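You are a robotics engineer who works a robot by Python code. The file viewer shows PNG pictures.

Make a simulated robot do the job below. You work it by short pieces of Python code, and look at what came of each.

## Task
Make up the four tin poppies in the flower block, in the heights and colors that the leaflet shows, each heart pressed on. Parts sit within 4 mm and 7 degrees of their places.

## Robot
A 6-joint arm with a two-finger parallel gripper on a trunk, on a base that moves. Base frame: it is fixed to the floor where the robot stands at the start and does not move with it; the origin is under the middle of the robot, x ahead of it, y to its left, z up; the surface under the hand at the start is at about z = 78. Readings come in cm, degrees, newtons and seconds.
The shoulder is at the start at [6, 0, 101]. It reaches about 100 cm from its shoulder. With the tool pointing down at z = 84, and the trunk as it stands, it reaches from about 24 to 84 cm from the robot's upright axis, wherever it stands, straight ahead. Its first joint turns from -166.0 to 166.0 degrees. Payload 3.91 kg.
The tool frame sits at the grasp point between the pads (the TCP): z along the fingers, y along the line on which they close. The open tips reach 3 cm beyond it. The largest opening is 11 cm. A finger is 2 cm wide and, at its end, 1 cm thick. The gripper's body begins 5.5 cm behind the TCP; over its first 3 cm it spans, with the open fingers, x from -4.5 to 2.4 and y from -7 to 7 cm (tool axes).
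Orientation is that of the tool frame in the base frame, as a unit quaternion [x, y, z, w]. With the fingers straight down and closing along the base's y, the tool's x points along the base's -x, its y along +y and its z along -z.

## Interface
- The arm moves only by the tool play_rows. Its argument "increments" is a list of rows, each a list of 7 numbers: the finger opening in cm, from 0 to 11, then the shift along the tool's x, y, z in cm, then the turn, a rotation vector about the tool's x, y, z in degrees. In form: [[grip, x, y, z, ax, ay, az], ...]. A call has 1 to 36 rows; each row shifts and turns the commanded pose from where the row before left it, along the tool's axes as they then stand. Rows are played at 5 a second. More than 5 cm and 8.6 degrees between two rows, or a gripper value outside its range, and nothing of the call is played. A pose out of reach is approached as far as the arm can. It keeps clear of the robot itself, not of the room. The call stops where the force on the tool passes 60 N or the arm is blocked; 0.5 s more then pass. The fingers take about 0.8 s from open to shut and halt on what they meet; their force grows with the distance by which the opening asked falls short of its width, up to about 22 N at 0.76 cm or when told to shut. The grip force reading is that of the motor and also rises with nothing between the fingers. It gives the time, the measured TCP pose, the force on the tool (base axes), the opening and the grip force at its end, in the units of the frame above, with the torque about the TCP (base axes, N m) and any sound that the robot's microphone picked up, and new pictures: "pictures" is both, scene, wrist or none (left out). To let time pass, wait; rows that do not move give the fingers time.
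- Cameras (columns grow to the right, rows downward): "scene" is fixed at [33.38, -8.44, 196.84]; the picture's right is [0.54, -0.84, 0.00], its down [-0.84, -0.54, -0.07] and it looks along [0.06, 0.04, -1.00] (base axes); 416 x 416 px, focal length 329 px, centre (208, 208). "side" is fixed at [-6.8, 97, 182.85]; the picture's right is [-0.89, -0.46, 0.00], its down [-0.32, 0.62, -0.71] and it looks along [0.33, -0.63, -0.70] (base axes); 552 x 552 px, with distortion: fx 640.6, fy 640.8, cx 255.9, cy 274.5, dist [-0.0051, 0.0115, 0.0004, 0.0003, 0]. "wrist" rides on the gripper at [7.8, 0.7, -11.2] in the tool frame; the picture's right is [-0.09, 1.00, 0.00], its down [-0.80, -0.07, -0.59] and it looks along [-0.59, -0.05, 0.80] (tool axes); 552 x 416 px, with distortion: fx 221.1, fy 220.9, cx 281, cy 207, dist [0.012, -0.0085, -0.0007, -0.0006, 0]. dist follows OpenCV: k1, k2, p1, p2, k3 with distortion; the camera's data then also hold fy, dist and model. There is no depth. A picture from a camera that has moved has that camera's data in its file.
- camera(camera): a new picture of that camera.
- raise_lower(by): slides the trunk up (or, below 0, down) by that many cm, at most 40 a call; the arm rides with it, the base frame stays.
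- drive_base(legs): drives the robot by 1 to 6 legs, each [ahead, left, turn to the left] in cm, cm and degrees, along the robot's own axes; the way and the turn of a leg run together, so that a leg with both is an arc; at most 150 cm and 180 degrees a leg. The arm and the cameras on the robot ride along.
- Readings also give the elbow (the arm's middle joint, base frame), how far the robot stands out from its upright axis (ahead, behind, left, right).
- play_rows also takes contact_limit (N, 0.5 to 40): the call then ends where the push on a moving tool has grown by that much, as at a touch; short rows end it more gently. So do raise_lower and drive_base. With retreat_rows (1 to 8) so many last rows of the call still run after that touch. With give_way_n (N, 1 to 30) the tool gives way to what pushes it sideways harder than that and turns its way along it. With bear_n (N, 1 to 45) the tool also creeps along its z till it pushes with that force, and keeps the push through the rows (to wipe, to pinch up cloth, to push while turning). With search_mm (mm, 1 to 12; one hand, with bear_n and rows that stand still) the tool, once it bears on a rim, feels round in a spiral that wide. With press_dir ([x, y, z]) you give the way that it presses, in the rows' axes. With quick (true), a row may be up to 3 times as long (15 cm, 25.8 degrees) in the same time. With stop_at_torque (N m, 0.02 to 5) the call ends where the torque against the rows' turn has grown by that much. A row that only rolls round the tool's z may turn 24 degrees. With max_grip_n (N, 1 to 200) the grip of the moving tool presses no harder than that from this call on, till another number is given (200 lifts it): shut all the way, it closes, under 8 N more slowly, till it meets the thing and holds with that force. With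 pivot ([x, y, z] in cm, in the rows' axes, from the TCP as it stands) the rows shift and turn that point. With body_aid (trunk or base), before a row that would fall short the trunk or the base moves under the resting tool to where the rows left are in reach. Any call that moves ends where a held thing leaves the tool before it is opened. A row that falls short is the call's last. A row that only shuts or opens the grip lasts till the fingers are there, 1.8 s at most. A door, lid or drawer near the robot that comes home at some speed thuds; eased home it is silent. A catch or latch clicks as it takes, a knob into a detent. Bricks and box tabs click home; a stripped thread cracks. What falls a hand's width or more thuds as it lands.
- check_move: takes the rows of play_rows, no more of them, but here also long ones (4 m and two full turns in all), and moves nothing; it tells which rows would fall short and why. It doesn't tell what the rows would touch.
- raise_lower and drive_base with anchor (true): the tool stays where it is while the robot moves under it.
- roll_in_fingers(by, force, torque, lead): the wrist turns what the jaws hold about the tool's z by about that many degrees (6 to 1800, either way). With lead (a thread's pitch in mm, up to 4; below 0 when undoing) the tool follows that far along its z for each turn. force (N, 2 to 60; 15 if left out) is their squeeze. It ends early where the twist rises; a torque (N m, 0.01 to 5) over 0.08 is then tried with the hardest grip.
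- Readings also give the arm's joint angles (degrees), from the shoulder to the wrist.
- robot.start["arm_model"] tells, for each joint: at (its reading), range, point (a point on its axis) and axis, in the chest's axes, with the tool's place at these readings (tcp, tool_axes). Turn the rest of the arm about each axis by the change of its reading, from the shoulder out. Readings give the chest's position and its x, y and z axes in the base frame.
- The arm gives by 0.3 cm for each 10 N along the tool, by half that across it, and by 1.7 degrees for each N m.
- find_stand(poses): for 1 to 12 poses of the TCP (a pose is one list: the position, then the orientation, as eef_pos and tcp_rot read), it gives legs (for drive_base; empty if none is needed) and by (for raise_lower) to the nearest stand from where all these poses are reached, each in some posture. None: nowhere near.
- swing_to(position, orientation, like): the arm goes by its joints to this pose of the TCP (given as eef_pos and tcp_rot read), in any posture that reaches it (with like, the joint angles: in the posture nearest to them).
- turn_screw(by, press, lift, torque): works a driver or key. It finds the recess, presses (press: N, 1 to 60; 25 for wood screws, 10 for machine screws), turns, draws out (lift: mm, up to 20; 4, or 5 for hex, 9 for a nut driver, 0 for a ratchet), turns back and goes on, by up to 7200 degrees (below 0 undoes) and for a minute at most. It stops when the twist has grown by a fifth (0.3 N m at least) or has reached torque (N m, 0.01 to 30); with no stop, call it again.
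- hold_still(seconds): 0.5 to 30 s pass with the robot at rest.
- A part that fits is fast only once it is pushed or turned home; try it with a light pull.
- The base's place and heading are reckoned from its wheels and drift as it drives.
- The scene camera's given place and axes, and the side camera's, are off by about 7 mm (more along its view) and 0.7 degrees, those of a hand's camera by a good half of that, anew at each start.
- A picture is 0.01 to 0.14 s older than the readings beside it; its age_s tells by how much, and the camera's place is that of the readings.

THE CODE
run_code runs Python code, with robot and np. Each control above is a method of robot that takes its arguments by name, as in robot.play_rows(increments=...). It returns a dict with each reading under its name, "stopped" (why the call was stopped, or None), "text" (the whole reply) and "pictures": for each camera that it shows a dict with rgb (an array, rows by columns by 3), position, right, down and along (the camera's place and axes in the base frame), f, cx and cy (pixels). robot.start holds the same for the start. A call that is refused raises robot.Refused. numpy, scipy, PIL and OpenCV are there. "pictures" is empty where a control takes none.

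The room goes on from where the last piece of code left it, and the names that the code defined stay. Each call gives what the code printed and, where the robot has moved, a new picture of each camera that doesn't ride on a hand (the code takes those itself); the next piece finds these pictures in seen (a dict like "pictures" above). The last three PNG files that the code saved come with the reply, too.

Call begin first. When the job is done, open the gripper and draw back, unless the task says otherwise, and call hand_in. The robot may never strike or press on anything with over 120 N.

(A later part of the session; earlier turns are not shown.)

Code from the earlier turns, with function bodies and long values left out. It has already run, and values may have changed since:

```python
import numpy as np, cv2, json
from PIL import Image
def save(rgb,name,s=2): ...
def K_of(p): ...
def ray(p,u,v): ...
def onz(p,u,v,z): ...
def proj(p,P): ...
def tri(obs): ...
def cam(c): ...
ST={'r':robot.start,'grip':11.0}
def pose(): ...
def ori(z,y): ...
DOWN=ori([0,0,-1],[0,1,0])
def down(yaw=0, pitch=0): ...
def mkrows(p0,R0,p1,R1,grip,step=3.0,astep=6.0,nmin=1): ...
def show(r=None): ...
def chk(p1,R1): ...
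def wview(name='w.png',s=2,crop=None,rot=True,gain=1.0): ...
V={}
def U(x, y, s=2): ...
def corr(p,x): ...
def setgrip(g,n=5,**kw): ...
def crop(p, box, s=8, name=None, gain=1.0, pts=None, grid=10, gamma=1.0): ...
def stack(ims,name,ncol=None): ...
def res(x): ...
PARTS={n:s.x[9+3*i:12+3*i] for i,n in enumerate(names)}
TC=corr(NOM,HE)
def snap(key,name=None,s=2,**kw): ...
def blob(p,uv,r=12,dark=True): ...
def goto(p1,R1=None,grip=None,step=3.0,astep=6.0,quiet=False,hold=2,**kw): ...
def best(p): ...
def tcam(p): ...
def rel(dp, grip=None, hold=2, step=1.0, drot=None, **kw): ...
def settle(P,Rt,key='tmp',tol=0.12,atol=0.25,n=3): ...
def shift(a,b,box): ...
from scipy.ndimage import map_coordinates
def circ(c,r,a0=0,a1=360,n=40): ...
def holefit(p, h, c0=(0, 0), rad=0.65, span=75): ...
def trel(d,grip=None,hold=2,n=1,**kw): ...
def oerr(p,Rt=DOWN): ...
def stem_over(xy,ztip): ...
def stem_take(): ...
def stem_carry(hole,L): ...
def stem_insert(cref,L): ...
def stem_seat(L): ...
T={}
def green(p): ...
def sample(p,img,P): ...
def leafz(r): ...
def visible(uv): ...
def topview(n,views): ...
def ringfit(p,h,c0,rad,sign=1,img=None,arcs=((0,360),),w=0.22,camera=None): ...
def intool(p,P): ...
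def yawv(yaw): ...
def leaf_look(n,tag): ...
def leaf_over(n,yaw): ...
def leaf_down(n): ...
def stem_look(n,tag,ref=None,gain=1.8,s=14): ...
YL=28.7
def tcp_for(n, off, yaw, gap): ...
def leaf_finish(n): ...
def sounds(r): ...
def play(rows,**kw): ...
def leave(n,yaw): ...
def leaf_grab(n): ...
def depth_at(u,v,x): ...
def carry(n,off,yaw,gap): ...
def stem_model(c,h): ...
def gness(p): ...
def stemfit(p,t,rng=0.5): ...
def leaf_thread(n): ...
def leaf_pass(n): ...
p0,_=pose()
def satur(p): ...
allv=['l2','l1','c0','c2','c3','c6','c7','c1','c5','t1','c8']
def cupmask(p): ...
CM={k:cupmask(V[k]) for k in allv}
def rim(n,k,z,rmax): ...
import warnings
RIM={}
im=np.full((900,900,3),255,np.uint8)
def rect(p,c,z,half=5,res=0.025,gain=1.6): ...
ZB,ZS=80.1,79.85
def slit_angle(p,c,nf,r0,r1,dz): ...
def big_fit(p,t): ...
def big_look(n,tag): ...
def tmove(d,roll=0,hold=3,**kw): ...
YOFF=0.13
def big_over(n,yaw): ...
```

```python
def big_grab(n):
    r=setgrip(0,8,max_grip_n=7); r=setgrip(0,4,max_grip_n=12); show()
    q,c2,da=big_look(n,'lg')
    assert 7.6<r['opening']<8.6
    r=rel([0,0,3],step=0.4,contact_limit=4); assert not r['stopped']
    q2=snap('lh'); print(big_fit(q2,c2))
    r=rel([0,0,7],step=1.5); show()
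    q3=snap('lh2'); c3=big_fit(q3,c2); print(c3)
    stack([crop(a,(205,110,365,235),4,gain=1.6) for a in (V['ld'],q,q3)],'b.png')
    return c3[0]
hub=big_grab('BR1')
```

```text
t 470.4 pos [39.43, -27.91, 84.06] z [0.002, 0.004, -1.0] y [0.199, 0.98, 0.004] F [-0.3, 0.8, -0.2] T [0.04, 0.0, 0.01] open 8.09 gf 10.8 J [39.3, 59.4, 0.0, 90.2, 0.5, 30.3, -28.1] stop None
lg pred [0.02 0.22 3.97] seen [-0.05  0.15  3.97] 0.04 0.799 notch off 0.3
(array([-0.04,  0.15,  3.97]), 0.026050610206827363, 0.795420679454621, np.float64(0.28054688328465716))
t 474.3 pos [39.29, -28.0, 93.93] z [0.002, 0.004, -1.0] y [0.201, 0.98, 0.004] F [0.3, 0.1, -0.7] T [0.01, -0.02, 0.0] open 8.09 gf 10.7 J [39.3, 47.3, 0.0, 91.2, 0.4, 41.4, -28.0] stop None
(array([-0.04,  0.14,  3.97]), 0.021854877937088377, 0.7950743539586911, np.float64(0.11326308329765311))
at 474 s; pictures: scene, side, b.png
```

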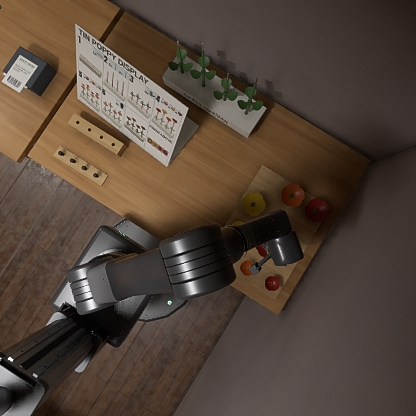

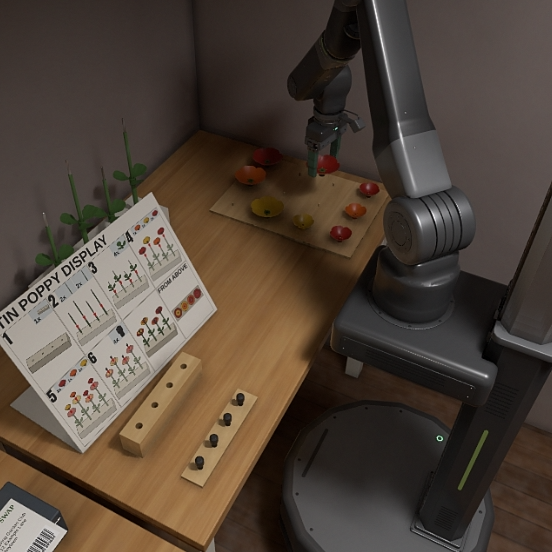

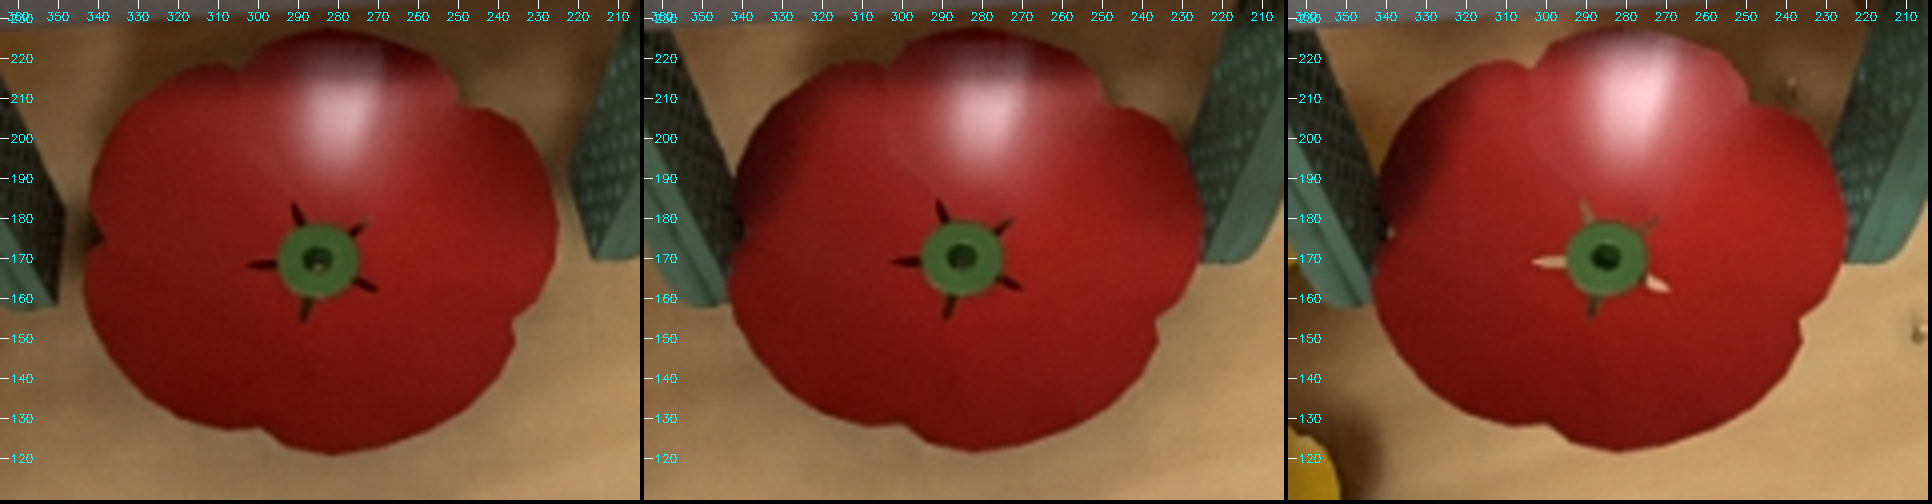

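```python
YB=-73.3
HB=1.5
def peek(n,hubp,yaw,off,gap,do_carry=True):
    if do_carry: carry(n,hubp,yaw,gap)
    p0=snap('pk0'); t0=intool(p0,T[n]); print('above: pred',t0,oerr(p0,down(yaw)))
    trel([t0[0]-hubp[0]-off,t0[1]-hubp[1],t0[2]-hubp[2]-gap],n=4,hold=3,contact_limit=3); show()
    p,c,im=stem_look(n,'pk1')
    stack([im,crop(p,(215,60,355,200),5,gain=1.6)],'a.png')
    return c
c=peek(1,hub,YB,3.4,HB+0.9)
```

```text
t 486.0 pos [75.44, 28.76, 109.09] z [-0.0, -0.007, -1.0] y [0.959, 0.284, -0.002] F [0.5, -0.7, -0.3] T [-0.02, -0.03, -0.01] open 8.09 gf 10.4 J [-22.0, 63.2, 0.0, 28.4, -0.4, 88.4, 95.4] stop None
above: pred [-0.    0.21  6.34] [-0.44  0.03 -0.12]
t 488.1 pos [76.42, 25.57, 109.31] z [-0.0, -0.007, -1.0] y [0.959, 0.284, -0.002] F [0.4, 0.6, -0.3] T [0.01, 0.02, 0.02] open 8.09 gf 10.2 J [-19.4, 63.5, 0.0, 27.7, -0.4, 88.8, 92.8] stop None
pk1 stem pred [3.3  0.18 6.41] seen [3.16 0.23 6.41]
at 488 s; pictures: scene, side, a.png
```

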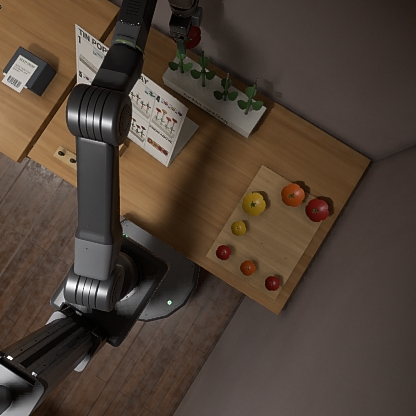

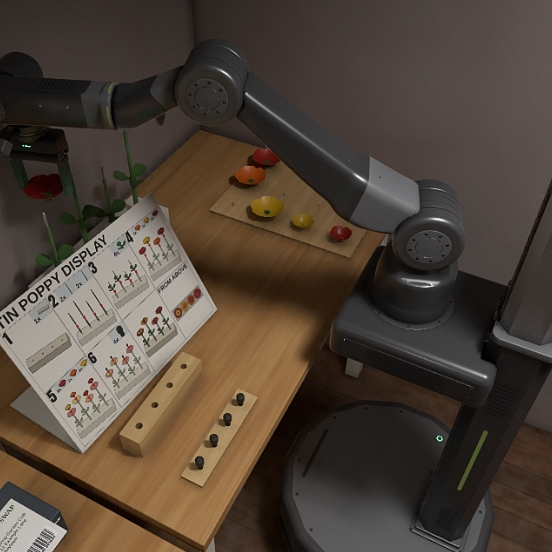

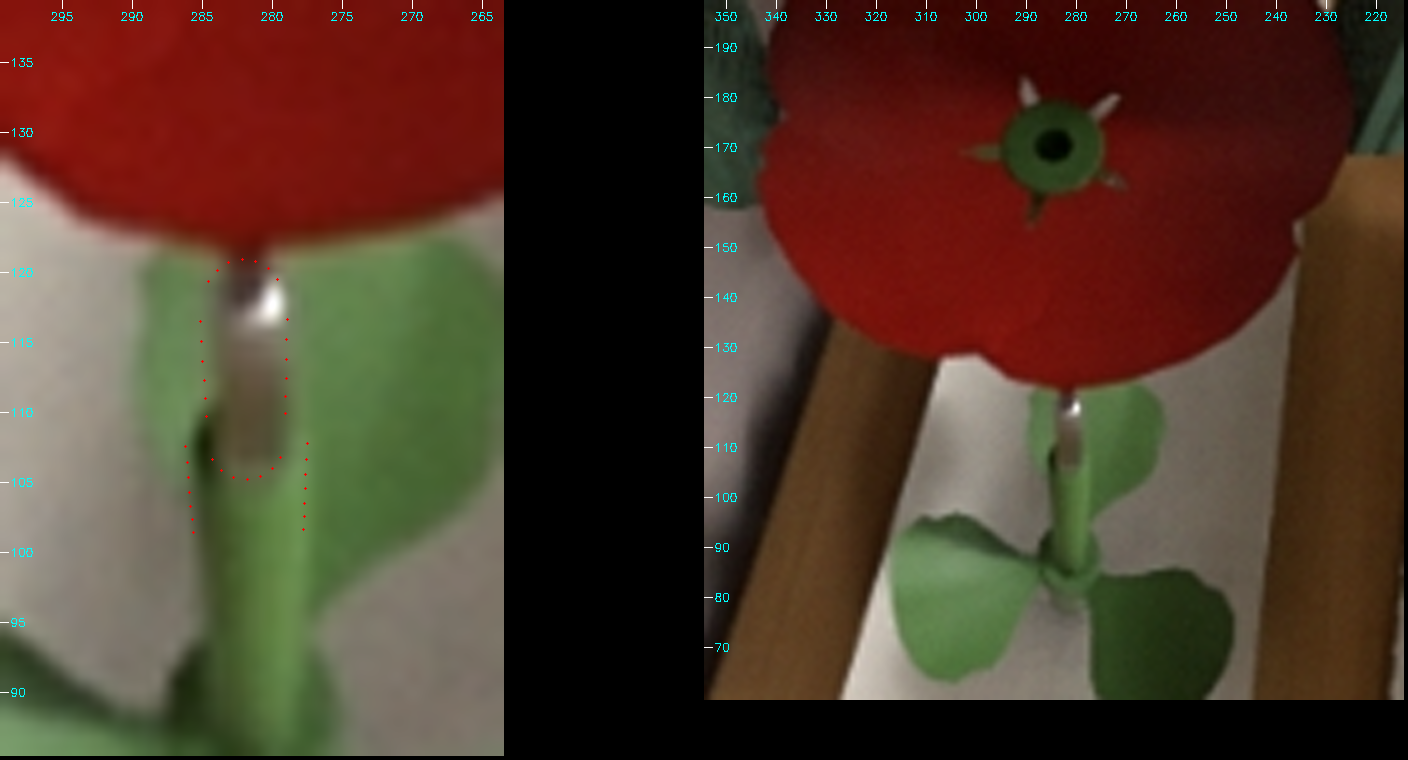

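```python
def thread(n,c,hubp,depth,fit=big_fit,lim=2):
    trel([c[0]-hubp[0],c[1]-hubp[1],0],n=4,hold=3)
    p=snap('th0'); t=intool(p,T[n]); print('pred over',t,'hub',hubp)
    z=(t[2]+c[2])/2
    r=rel([0,0,-(z-hubp[2]-depth)],step=0.15,contact_limit=lim); show()
    q=snap('th1'); print('pred',intool(q,T[n]),'hub now',fit(q,hubp)[:3])
    stack([crop(a,(225,105,345,235),6,gain=1.8) for a in (p,q)],'a.png')
    return r
r=thread(1,np.array([3.14,0.19,6.41]),hub,0.3)
```

```text
pred over [0.15 0.11 6.35] hub [-0.04  0.14  3.97]
t 493.2 pos [75.52, 28.66, 107.11] z [-0.0, -0.007, -1.0] y [0.959, 0.284, -0.002] F [-0.2, 0.4, -0.5] T [-0.02, -0.01, -0.05] open 8.09 gf 10.3 J [-21.9, 64.2, 0.0, 29.8, -0.4, 86.0, 95.3] stop None
pred [0.13 0.14 4.23] hub now (array([-0.06,  0.11,  3.97]), 0.03319758250889273, 0.8022595219458988)
at 493 s; pictures: scene, side, a.png
```

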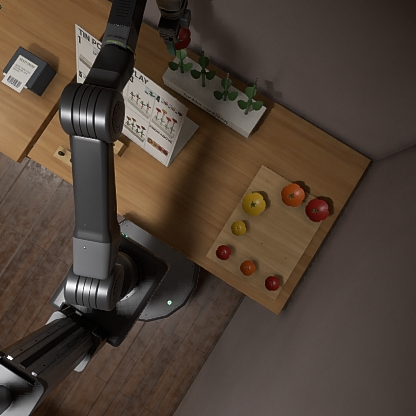

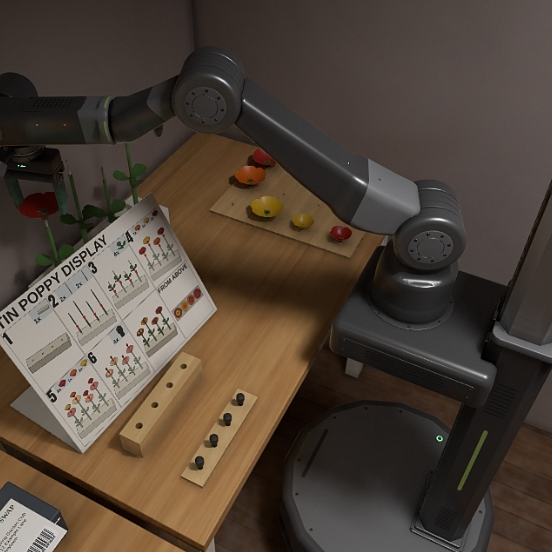

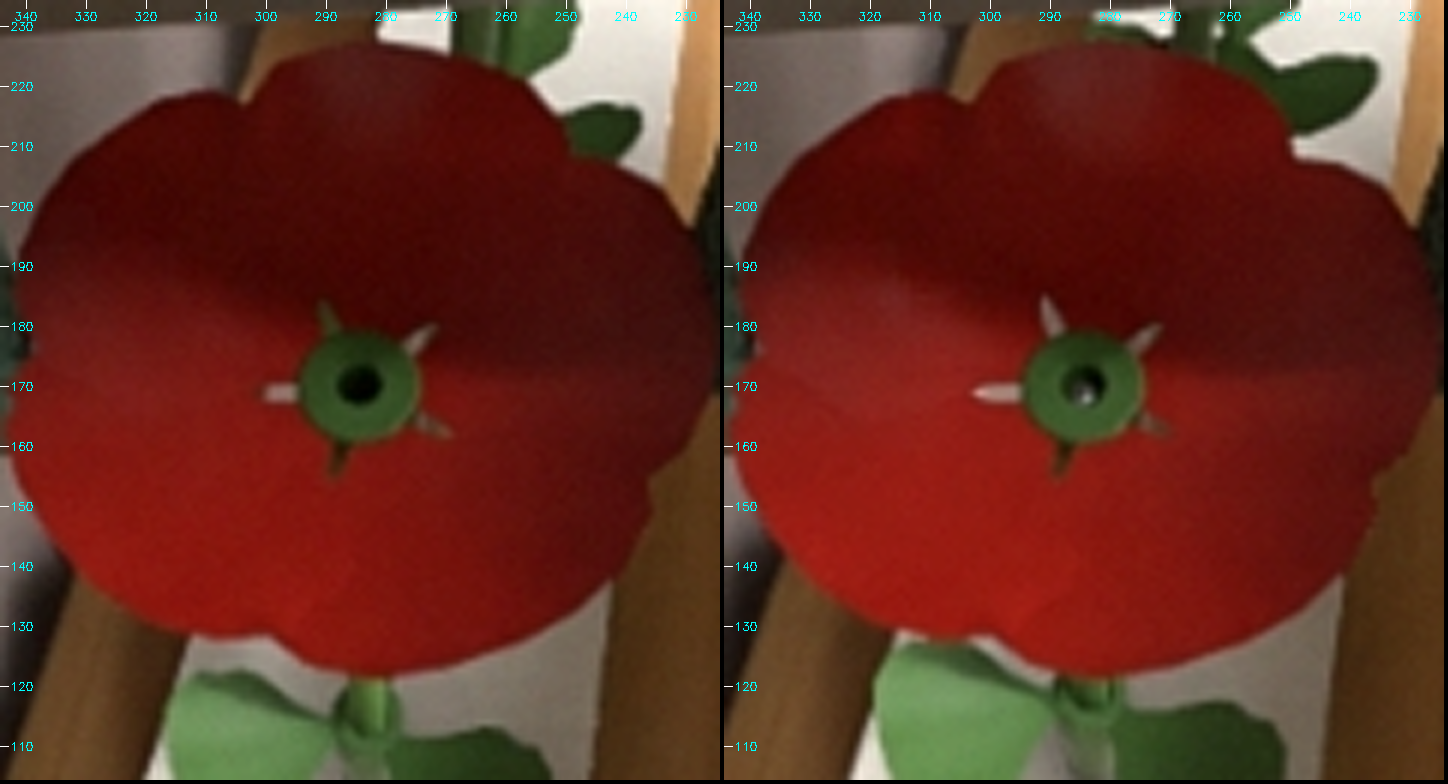

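```python
r=rel([0,0,-2.4],step=0.12,contact_limit=2); show()
q=snap('se1'); t=intool(q,T[1]); print('tip in tool',t,'hub',big_fit(q,hub)[:3])
crop(q,(225,105,345,235),6,'a.png',gain=1.8)
```

```text
t 498.0 pos [75.63, 28.65, 104.9] z [-0.0, -0.007, -1.0] y [0.959, 0.284, -0.002] F [-0.4, 0.0, -0.1] T [0.02, 0.01, -0.02] open 8.09 gf 10.5 J [-21.9, 65.2, 0.0, 31.4, -0.4, 83.5, 95.3] stop None
tip in tool [0.1  0.08 2.02] hub (array([-0.05,  0.12,  3.97]), 0.04326275577338631, 0.78724570808869)
at 498 s; pictures: scene, side, a.png
```

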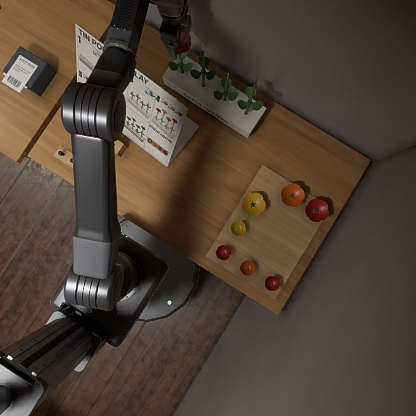

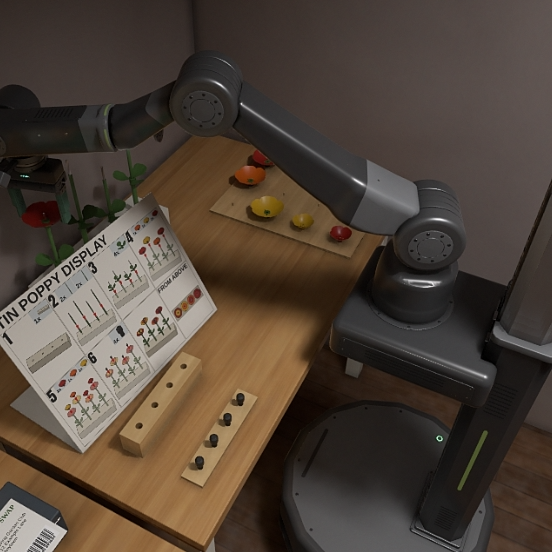

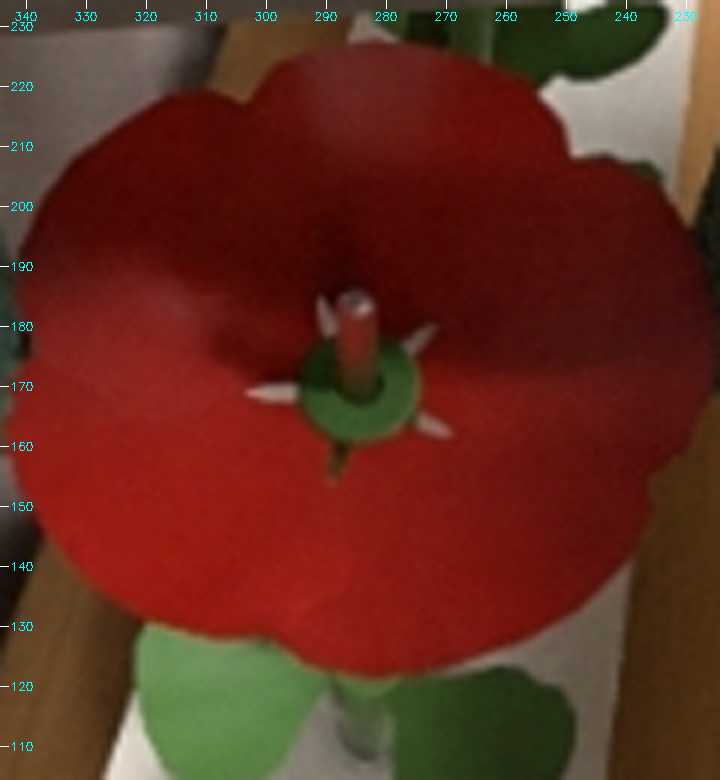

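```python
r=rel([0,0,-0.8],step=0.08,contact_limit=2); show()
q=snap('se1'); t=intool(q,T[1]); print('tip in tool',t,'hub',big_fit(q,hub)[:3])
crop(q,(225,105,345,235),6,'a.png',gain=1.8)
```

```text
EXTRA {'stopped in row 3': "the force on the tool changed by as much as was asked; the commanded pose now lies on the row's line, as far along as the tool got"}
t 499.1 pos [75.64, 28.68, 104.9] z [-0.0, -0.007, -1.0] y [0.959, 0.284, -0.002] F [0.2, 0.9, 1.2] T [-0.01, -0.01, -0.01] open 8.09 gf 11.0 J [-21.9, 65.2, 0.0, 31.3, -0.4, 83.5, 95.4] stop stopped in row 3: the force on the tool changed by as much as was asked; the commanded pose now lies on the row's line, as far along as the tool got
tip in tool [0.08 0.07 2.02] hub (array([-0.05,  0.11,  3.97]), 0.04609827693699274, 0.7890464905103759)
at 499 s; pictures: scene, side, a.png
```

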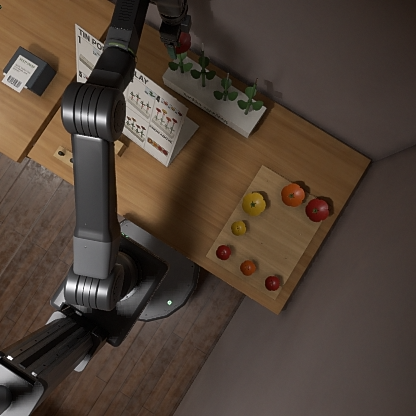

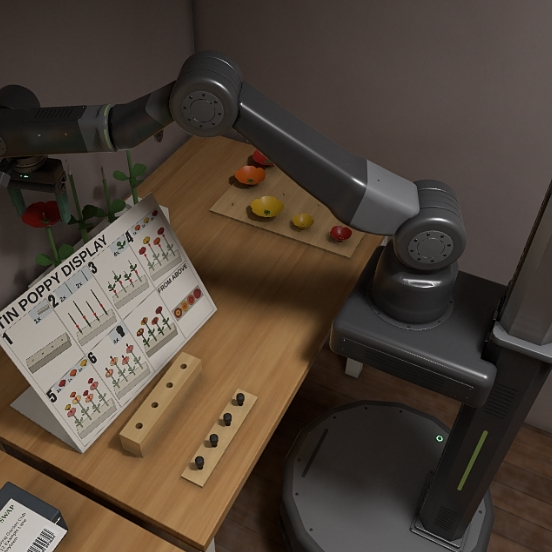

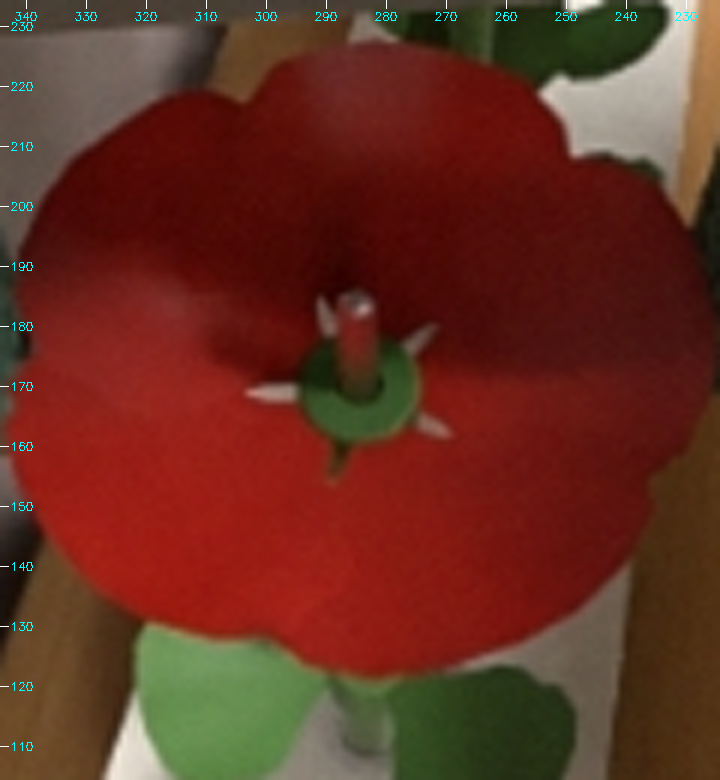

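```python
def sounds(r):
    ex=[k for k in r if k not in robot.start and not k.startswith('stopped') and k not in ('mean force',"joints allow a turn about the tool's z of")]
    if ex: print('EXTRA',{k:r[k] for k in ex})
def release(n,g,yaw,name='b.png'):
    setgrip(g,6); a=snap('rel')
    rel([0,0,4],step=1); b=snap('rel2')
    stack([crop(x,(215,95,355,235),5,gain=1.8) for x in (a,b)],name)
release(1,9.2,YB)
leave(1,YB)
goto([58,-24,100],down(-33),quiet=True)
c=big_over('BO',-33)
```

```text
t 512.9 pos [59.52, -27.53, 86.35] z [0.0, 0.0, -1.0] y [0.548, 0.836, 0.0] F [-0.1, 0.0, 0.5] T [-0.02, 0.01, -0.02] open 9.41 gf 0.1 J [27.7, 67.9, 0.0, 59.4, 0.0, 52.6, 5.4] stop None
lo pred [-0.02 -0.06  6.27] seen [-0.08  0.04  6.27] 0.048 0.743 notch off -1.3
lo2 pred [0.08 0.04 6.26] seen [-0.    0.08  6.26] 0.04 0.754 notch off -0.2
t 515.7 pos [59.52, -27.67, 83.97] z [-0.002, 0.001, -1.0] y [0.532, 0.847, -0.001] F [0.2, 0.4, -0.1] T [0.01, 0.0, 0.0] open 9.41 gf 0.0 J [27.8, 70.3, 0.0, 58.6, 0.0, 51.1, 4.3] stop None
ld pred [0.12 0.08 3.91] seen [0.02 0.14 3.91] 0.047 0.75 notch off -0.4
at 516 s; pictures: scene, side, b.png, a.png
```

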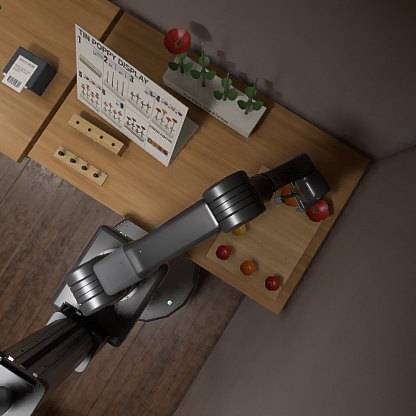

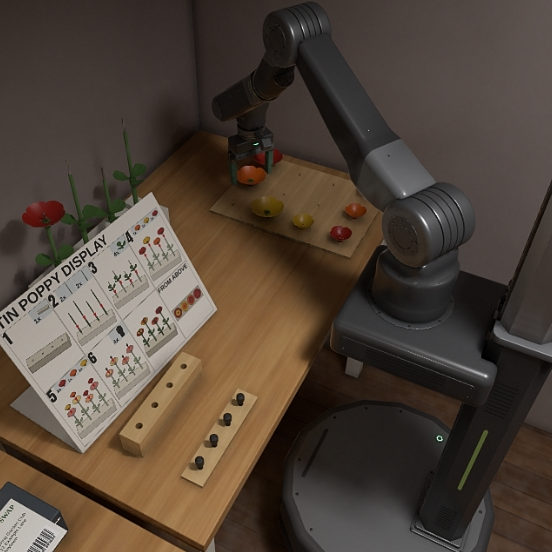

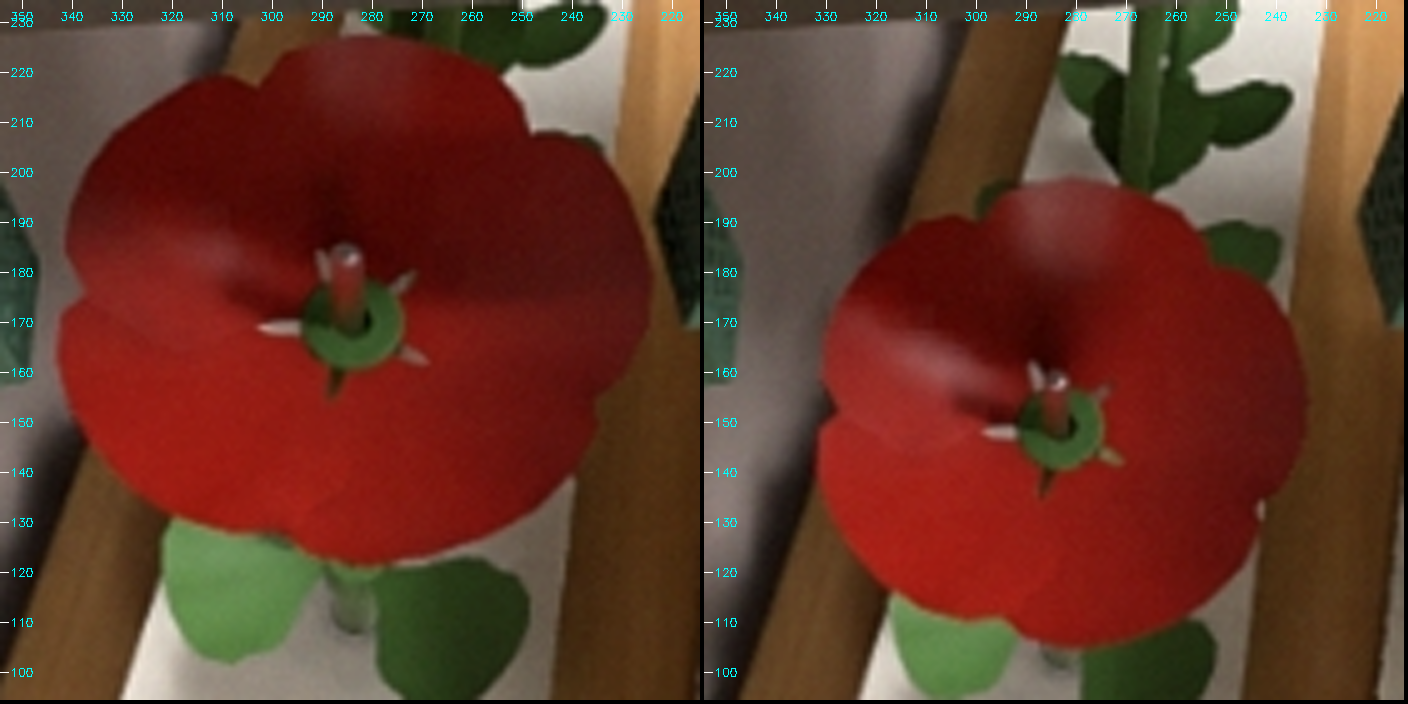

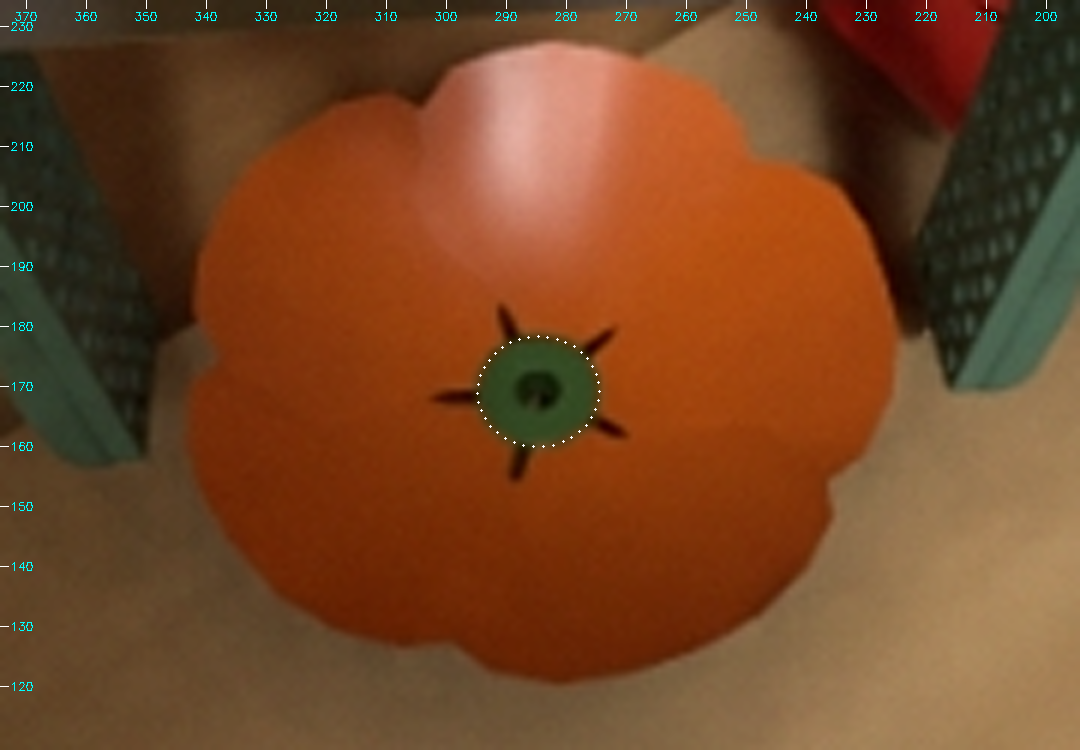

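```python
hub=big_grab('BO')
c=peek(3,hub,-1.3,3.6,HB+0.9)
```

```text
t 519.6 pos [59.51, -27.71, 83.93] z [-0.004, 0.001, -1.0] y [0.531, 0.848, -0.001] F [-1.2, -0.6, -0.1] T [-0.03, 0.0, -0.02] open 8.1 gf 11.0 J [27.8, 70.4, 0.0, 58.4, 0.0, 51.3, 4.3] stop None
lg pred [0.1  0.14 3.9 ] seen [-0.02  0.15  3.9 ] 0.038 0.749 notch off 0.1
(array([-0.02,  0.14,  3.9 ]), 0.034886943081388976, 0.7494924568542463, np.float64(0.08137917123482907))
t 523.3 pos [59.39, -27.59, 93.95] z [-0.004, 0.001, -1.0] y [0.531, 0.848, -0.001] F [0.3, -0.1, -0.5] T [-0.01, -0.03, -0.02] open 8.1 gf 10.6 J [27.8, 61.0, 0.0, 59.5, 0.0, 59.7, 4.3] stop None
(array([-0.  ,  0.15,  3.9 ]), 0.03884900840662174, 0.7497396278177006, np.float64(0.24964163597995537))
t 532.9 pos [75.33, 10.53, 109.24] z [0.002, 0.004, -1.0] y [0.022, 1.0, 0.004] F [0.5, 0.8, -0.8] T [-0.04, 0.01, 0.01] open 8.1 gf 10.2 J [-7.6, 57.5, 0.0, 39.7, 0.1, 82.5, 8.8] stop None
above: pred [-0.02  0.1   6.37] [ 0.19 -0.13  0.07]
t 535.0 pos [78.82, 10.38, 109.08] z [0.002, 0.006, -1.0] y [0.022, 1.0, 0.006] F [1.2, -0.1, -0.5] T [-0.02, 0.02, 0.0] open 8.1 gf 10.3 J [-7.2, 63.7, 0.0, 27.4, 0.1, 88.6, 8.4] stop None
pk1 stem pred [3.57 0.17 6.27] seen [3.54 0.12 6.27]
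at 535 s; pictures: scene, side, b.png, a.png
```

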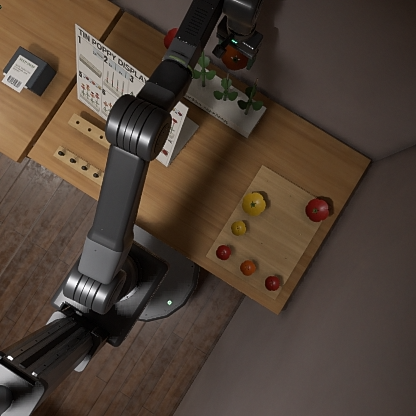

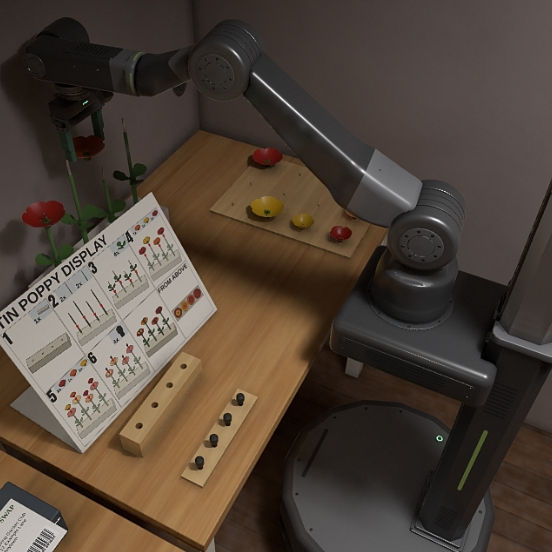

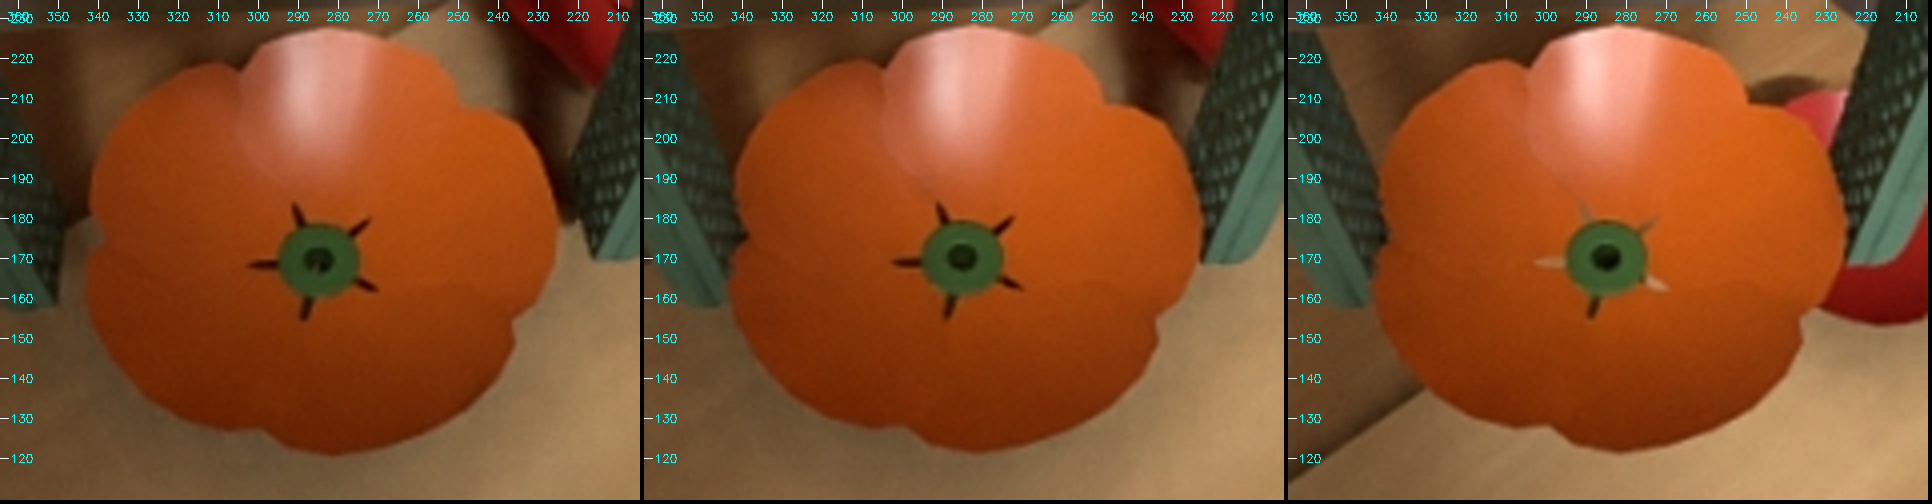

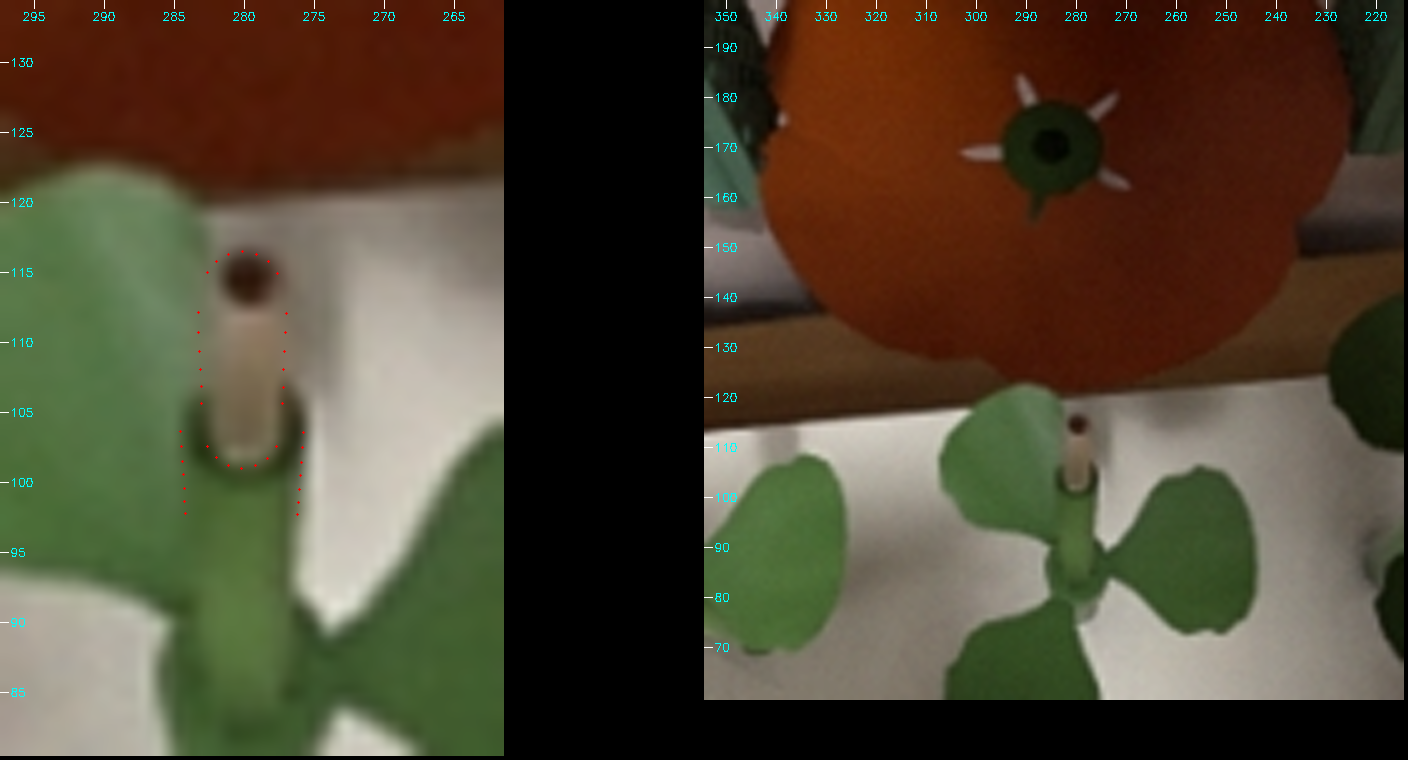

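```python
hub=np.array([-0.02,0.145,3.92])
r=thread(3,np.array([3.53,0.09,6.3]),hub,0.2)
```

```text
pred over [-0.07  0.06  6.26] hub [-0.02  0.14  3.92]
t 540.1 pos [75.23, 10.44, 106.92] z [0.002, 0.006, -1.0] y [0.022, 1.0, 0.006] F [0.0, 0.5, -0.4] T [0.02, 0.02, 0.01] open 8.1 gf 10.3 J [-7.6, 58.6, 0.0, 41.2, 0.1, 80.0, 8.8] stop None
pred [-0.07  0.17  4.14] hub now (array([-0.02,  0.16,  3.92]), 0.042163128565048676, 0.7462262642327802)
at 540 s; pictures: scene, side, a.png
```

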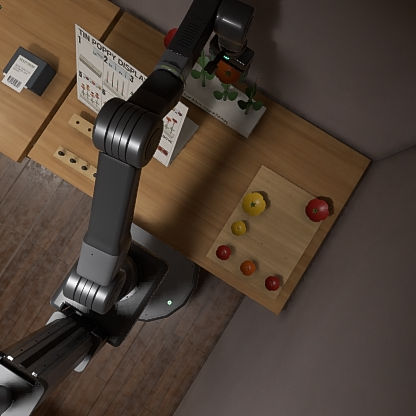

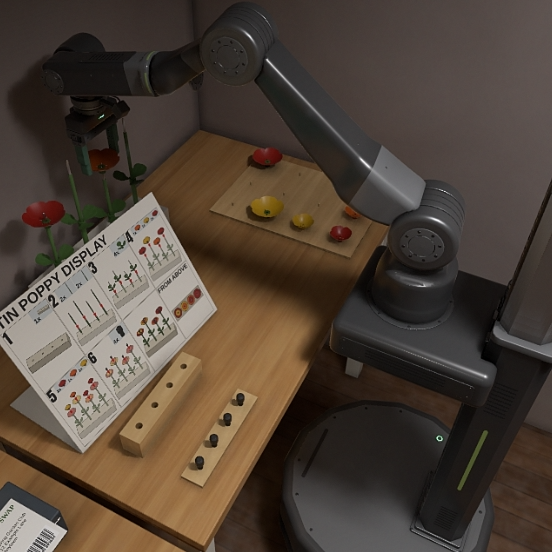

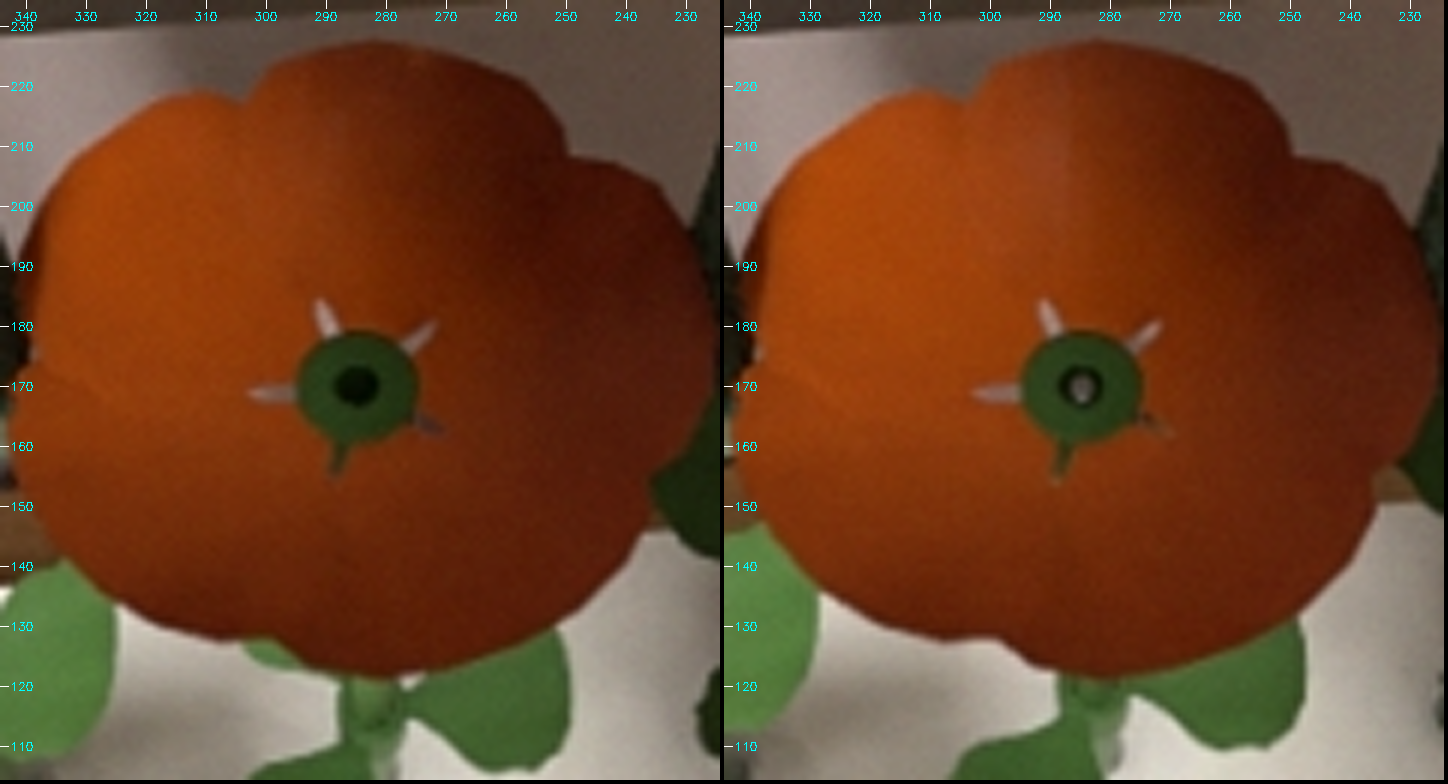

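```python
def seat(n,hubp,expect,dist=2.8,fit=big_fit):
    r=rel([0,0,-dist],step=0.12,contact_limit=2); show()
    q=snap('se1'); t=intool(q,T[n]); print('tip above hub',hubp[2]-t[2],'hub',fit(q,hubp)[:3])
    assert abs(hubp[2]-t[2]-expect)<0.25
seat(3,hub,1.95)
release(3,9.0,-1.3)
leave(3,-1.3)
goto([50,-16,100],down(20),quiet=True)
c=big_over('BY',20)
```

```text
t 544.5 pos [75.25, 10.51, 105.0] z [0.002, 0.006, -1.0] y [0.022, 1.0, 0.006] F [-0.2, 0.3, -0.2] T [0.02, 0.04, 0.02] open 8.1 gf 10.2 J [-7.6, 59.7, 0.0, 42.4, 0.1, 77.6, 8.8] stop stopped in row 20: the force on the tool changed by as much as was asked; the commanded pose now lies on the row's line, as far along as the tool got
tip above hub 1.8109477231916227 hub (array([-0.01,  0.16,  3.92]), 0.050493032765587344, 0.7424594061239438)
t 556.9 pos [49.32, -17.62, 86.27] z [0.0, -0.002, -1.0] y [-0.344, 0.939, -0.002] F [-0.2, 0.1, 0.2] T [0.02, 0.0, 0.0] open 9.39 gf 0.1 J [23.0, 57.4, 0.0, 88.2, -0.3, 34.3, -43.0] stop None
lo pred [-0.11 -0.1   6.1 ] seen [-0.07  0.05  6.1 ] 0.052 0.739 notch off -0.1
lo2 pred [0.01 0.14 6.17] seen [-0.03  0.1   6.17] 0.058 0.731 notch off -0.4
t 559.8 pos [49.65, -17.84, 84.0] z [0.0, -0.002, -1.0] y [-0.344, 0.939, -0.002] F [-0.5, 0.6, 0.6] T [0.0, 0.0, -0.02] open 9.39 gf 0.1 J [22.9, 60.3, 0.0, 87.5, -0.3, 32.2, -42.8] stop None
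ld pred [0.06 0.12 3.92] seen [0.01 0.05 3.92] 0.049 0.743 notch off 0.4
ld pred [0.   0.14 3.94] seen [-0.05  0.07  3.94] 0.043 0.747 notch off 0.2
at 561 s; pictures: scene, side, b.png, a.png
```

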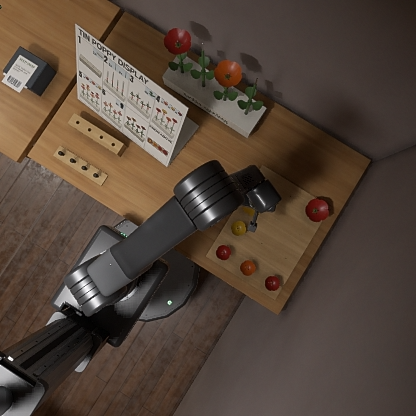

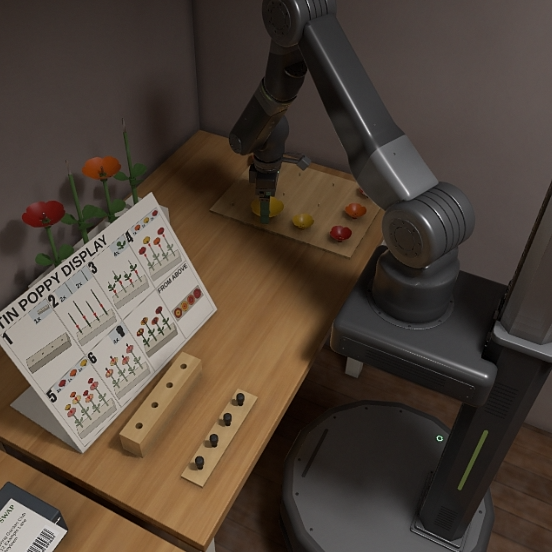

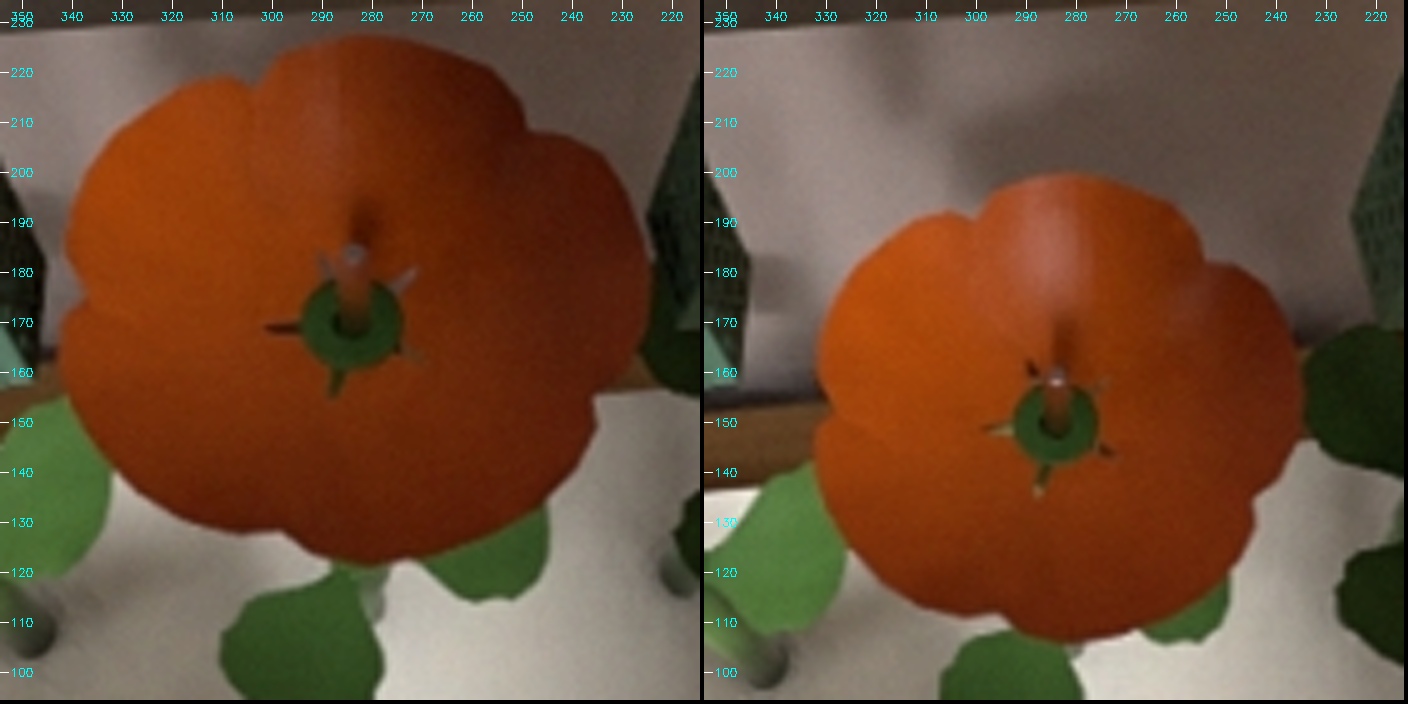

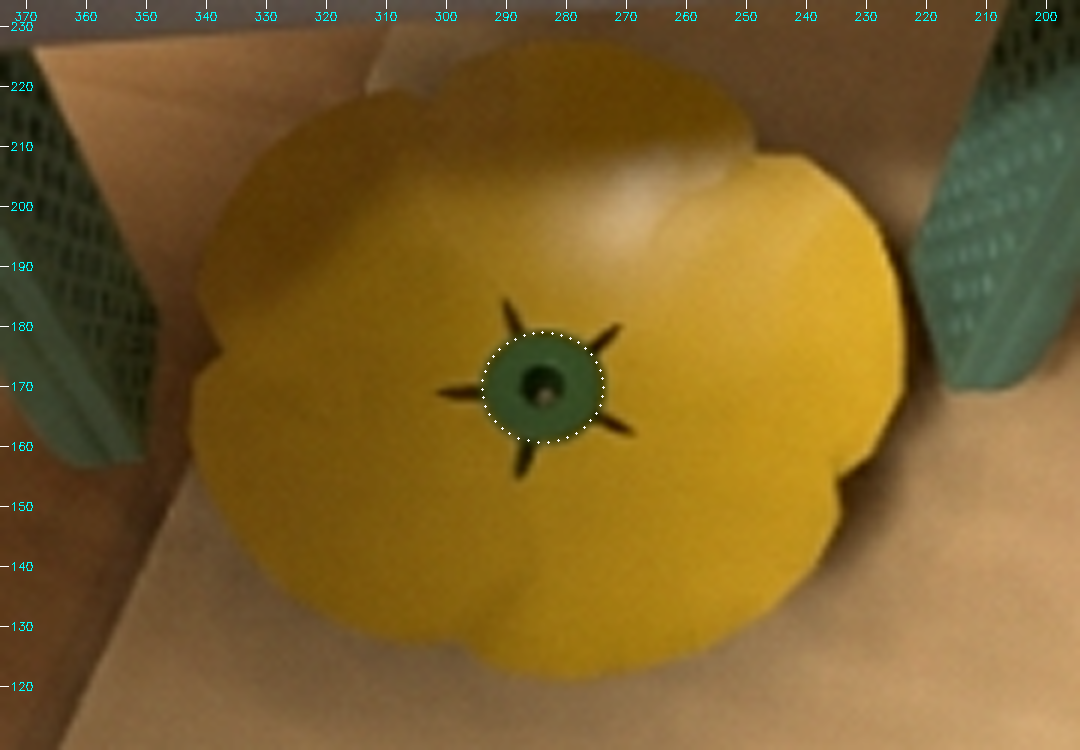

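```python
tmove([0,-0.07,0]); big_look('BY','ld')
hub=big_grab('BY')
c=peek(2,hub,YB,3.6,HB+0.9)
```

```text
ld pred [0.05 0.21 3.94] seen [0.01 0.18 3.94] 0.041 0.744 notch off -0.1
t 565.5 pos [49.65, -17.77, 84.13] z [0.001, 0.004, -1.0] y [-0.339, 0.941, 0.004] F [-0.4, 0.0, -0.8] T [-0.01, -0.02, 0.01] open 8.08 gf 10.9 J [23.1, 60.3, 0.0, 87.3, 0.3, 32.3, -43.3] stop None
lg pred [0.08 0.06 3.95] seen [-0.03  0.15  3.95] 0.038 0.751 notch off 0.7
(array([-0.03,  0.15,  3.95]), 0.0428480886538643, 0.7427595756586114, np.float64(0.6702271175083467))
t 569.2 pos [49.41, -17.91, 93.84] z [0.001, 0.004, -1.0] y [-0.339, 0.941, 0.004] F [-0.3, 0.0, -1.1] T [0.01, -0.05, -0.04] open 8.08 gf 10.7 J [23.2, 48.6, 0.0, 88.1, 0.2, 43.2, -43.3] stop None
(array([-0.02,  0.15,  3.95]), 0.0373803136727109, 0.7461699671817168, np.float64(0.9986044442263733))
t 580.7 pos [75.54, 19.62, 116.11] z [-0.003, 0.002, -1.0] y [0.957, 0.29, -0.002] F [-0.1, -0.2, -0.2] T [0.01, -0.02, 0.01] open 8.08 gf 10.7 J [-14.8, 57.8, 0.0, 28.0, 0.3, 94.3, 88.0] stop None
above: pred [0.06 0.17 6.23] [0.11 0.25 0.12]
t 582.8 pos [76.61, 16.13, 116.17] z [-0.003, 0.002, -1.0] y [0.957, 0.29, -0.002] F [0.4, -0.3, 0.1] T [0.0, 0.01, -0.01] open 8.08 gf 10.1 J [-11.9, 59.0, 0.0, 25.5, 0.3, 95.6, 85.1] stop None
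pk1 stem pred [3.68 0.07 6.28] seen [3.55 0.1  6.28]
at 583 s; pictures: scene, side, b.png, a.png
```

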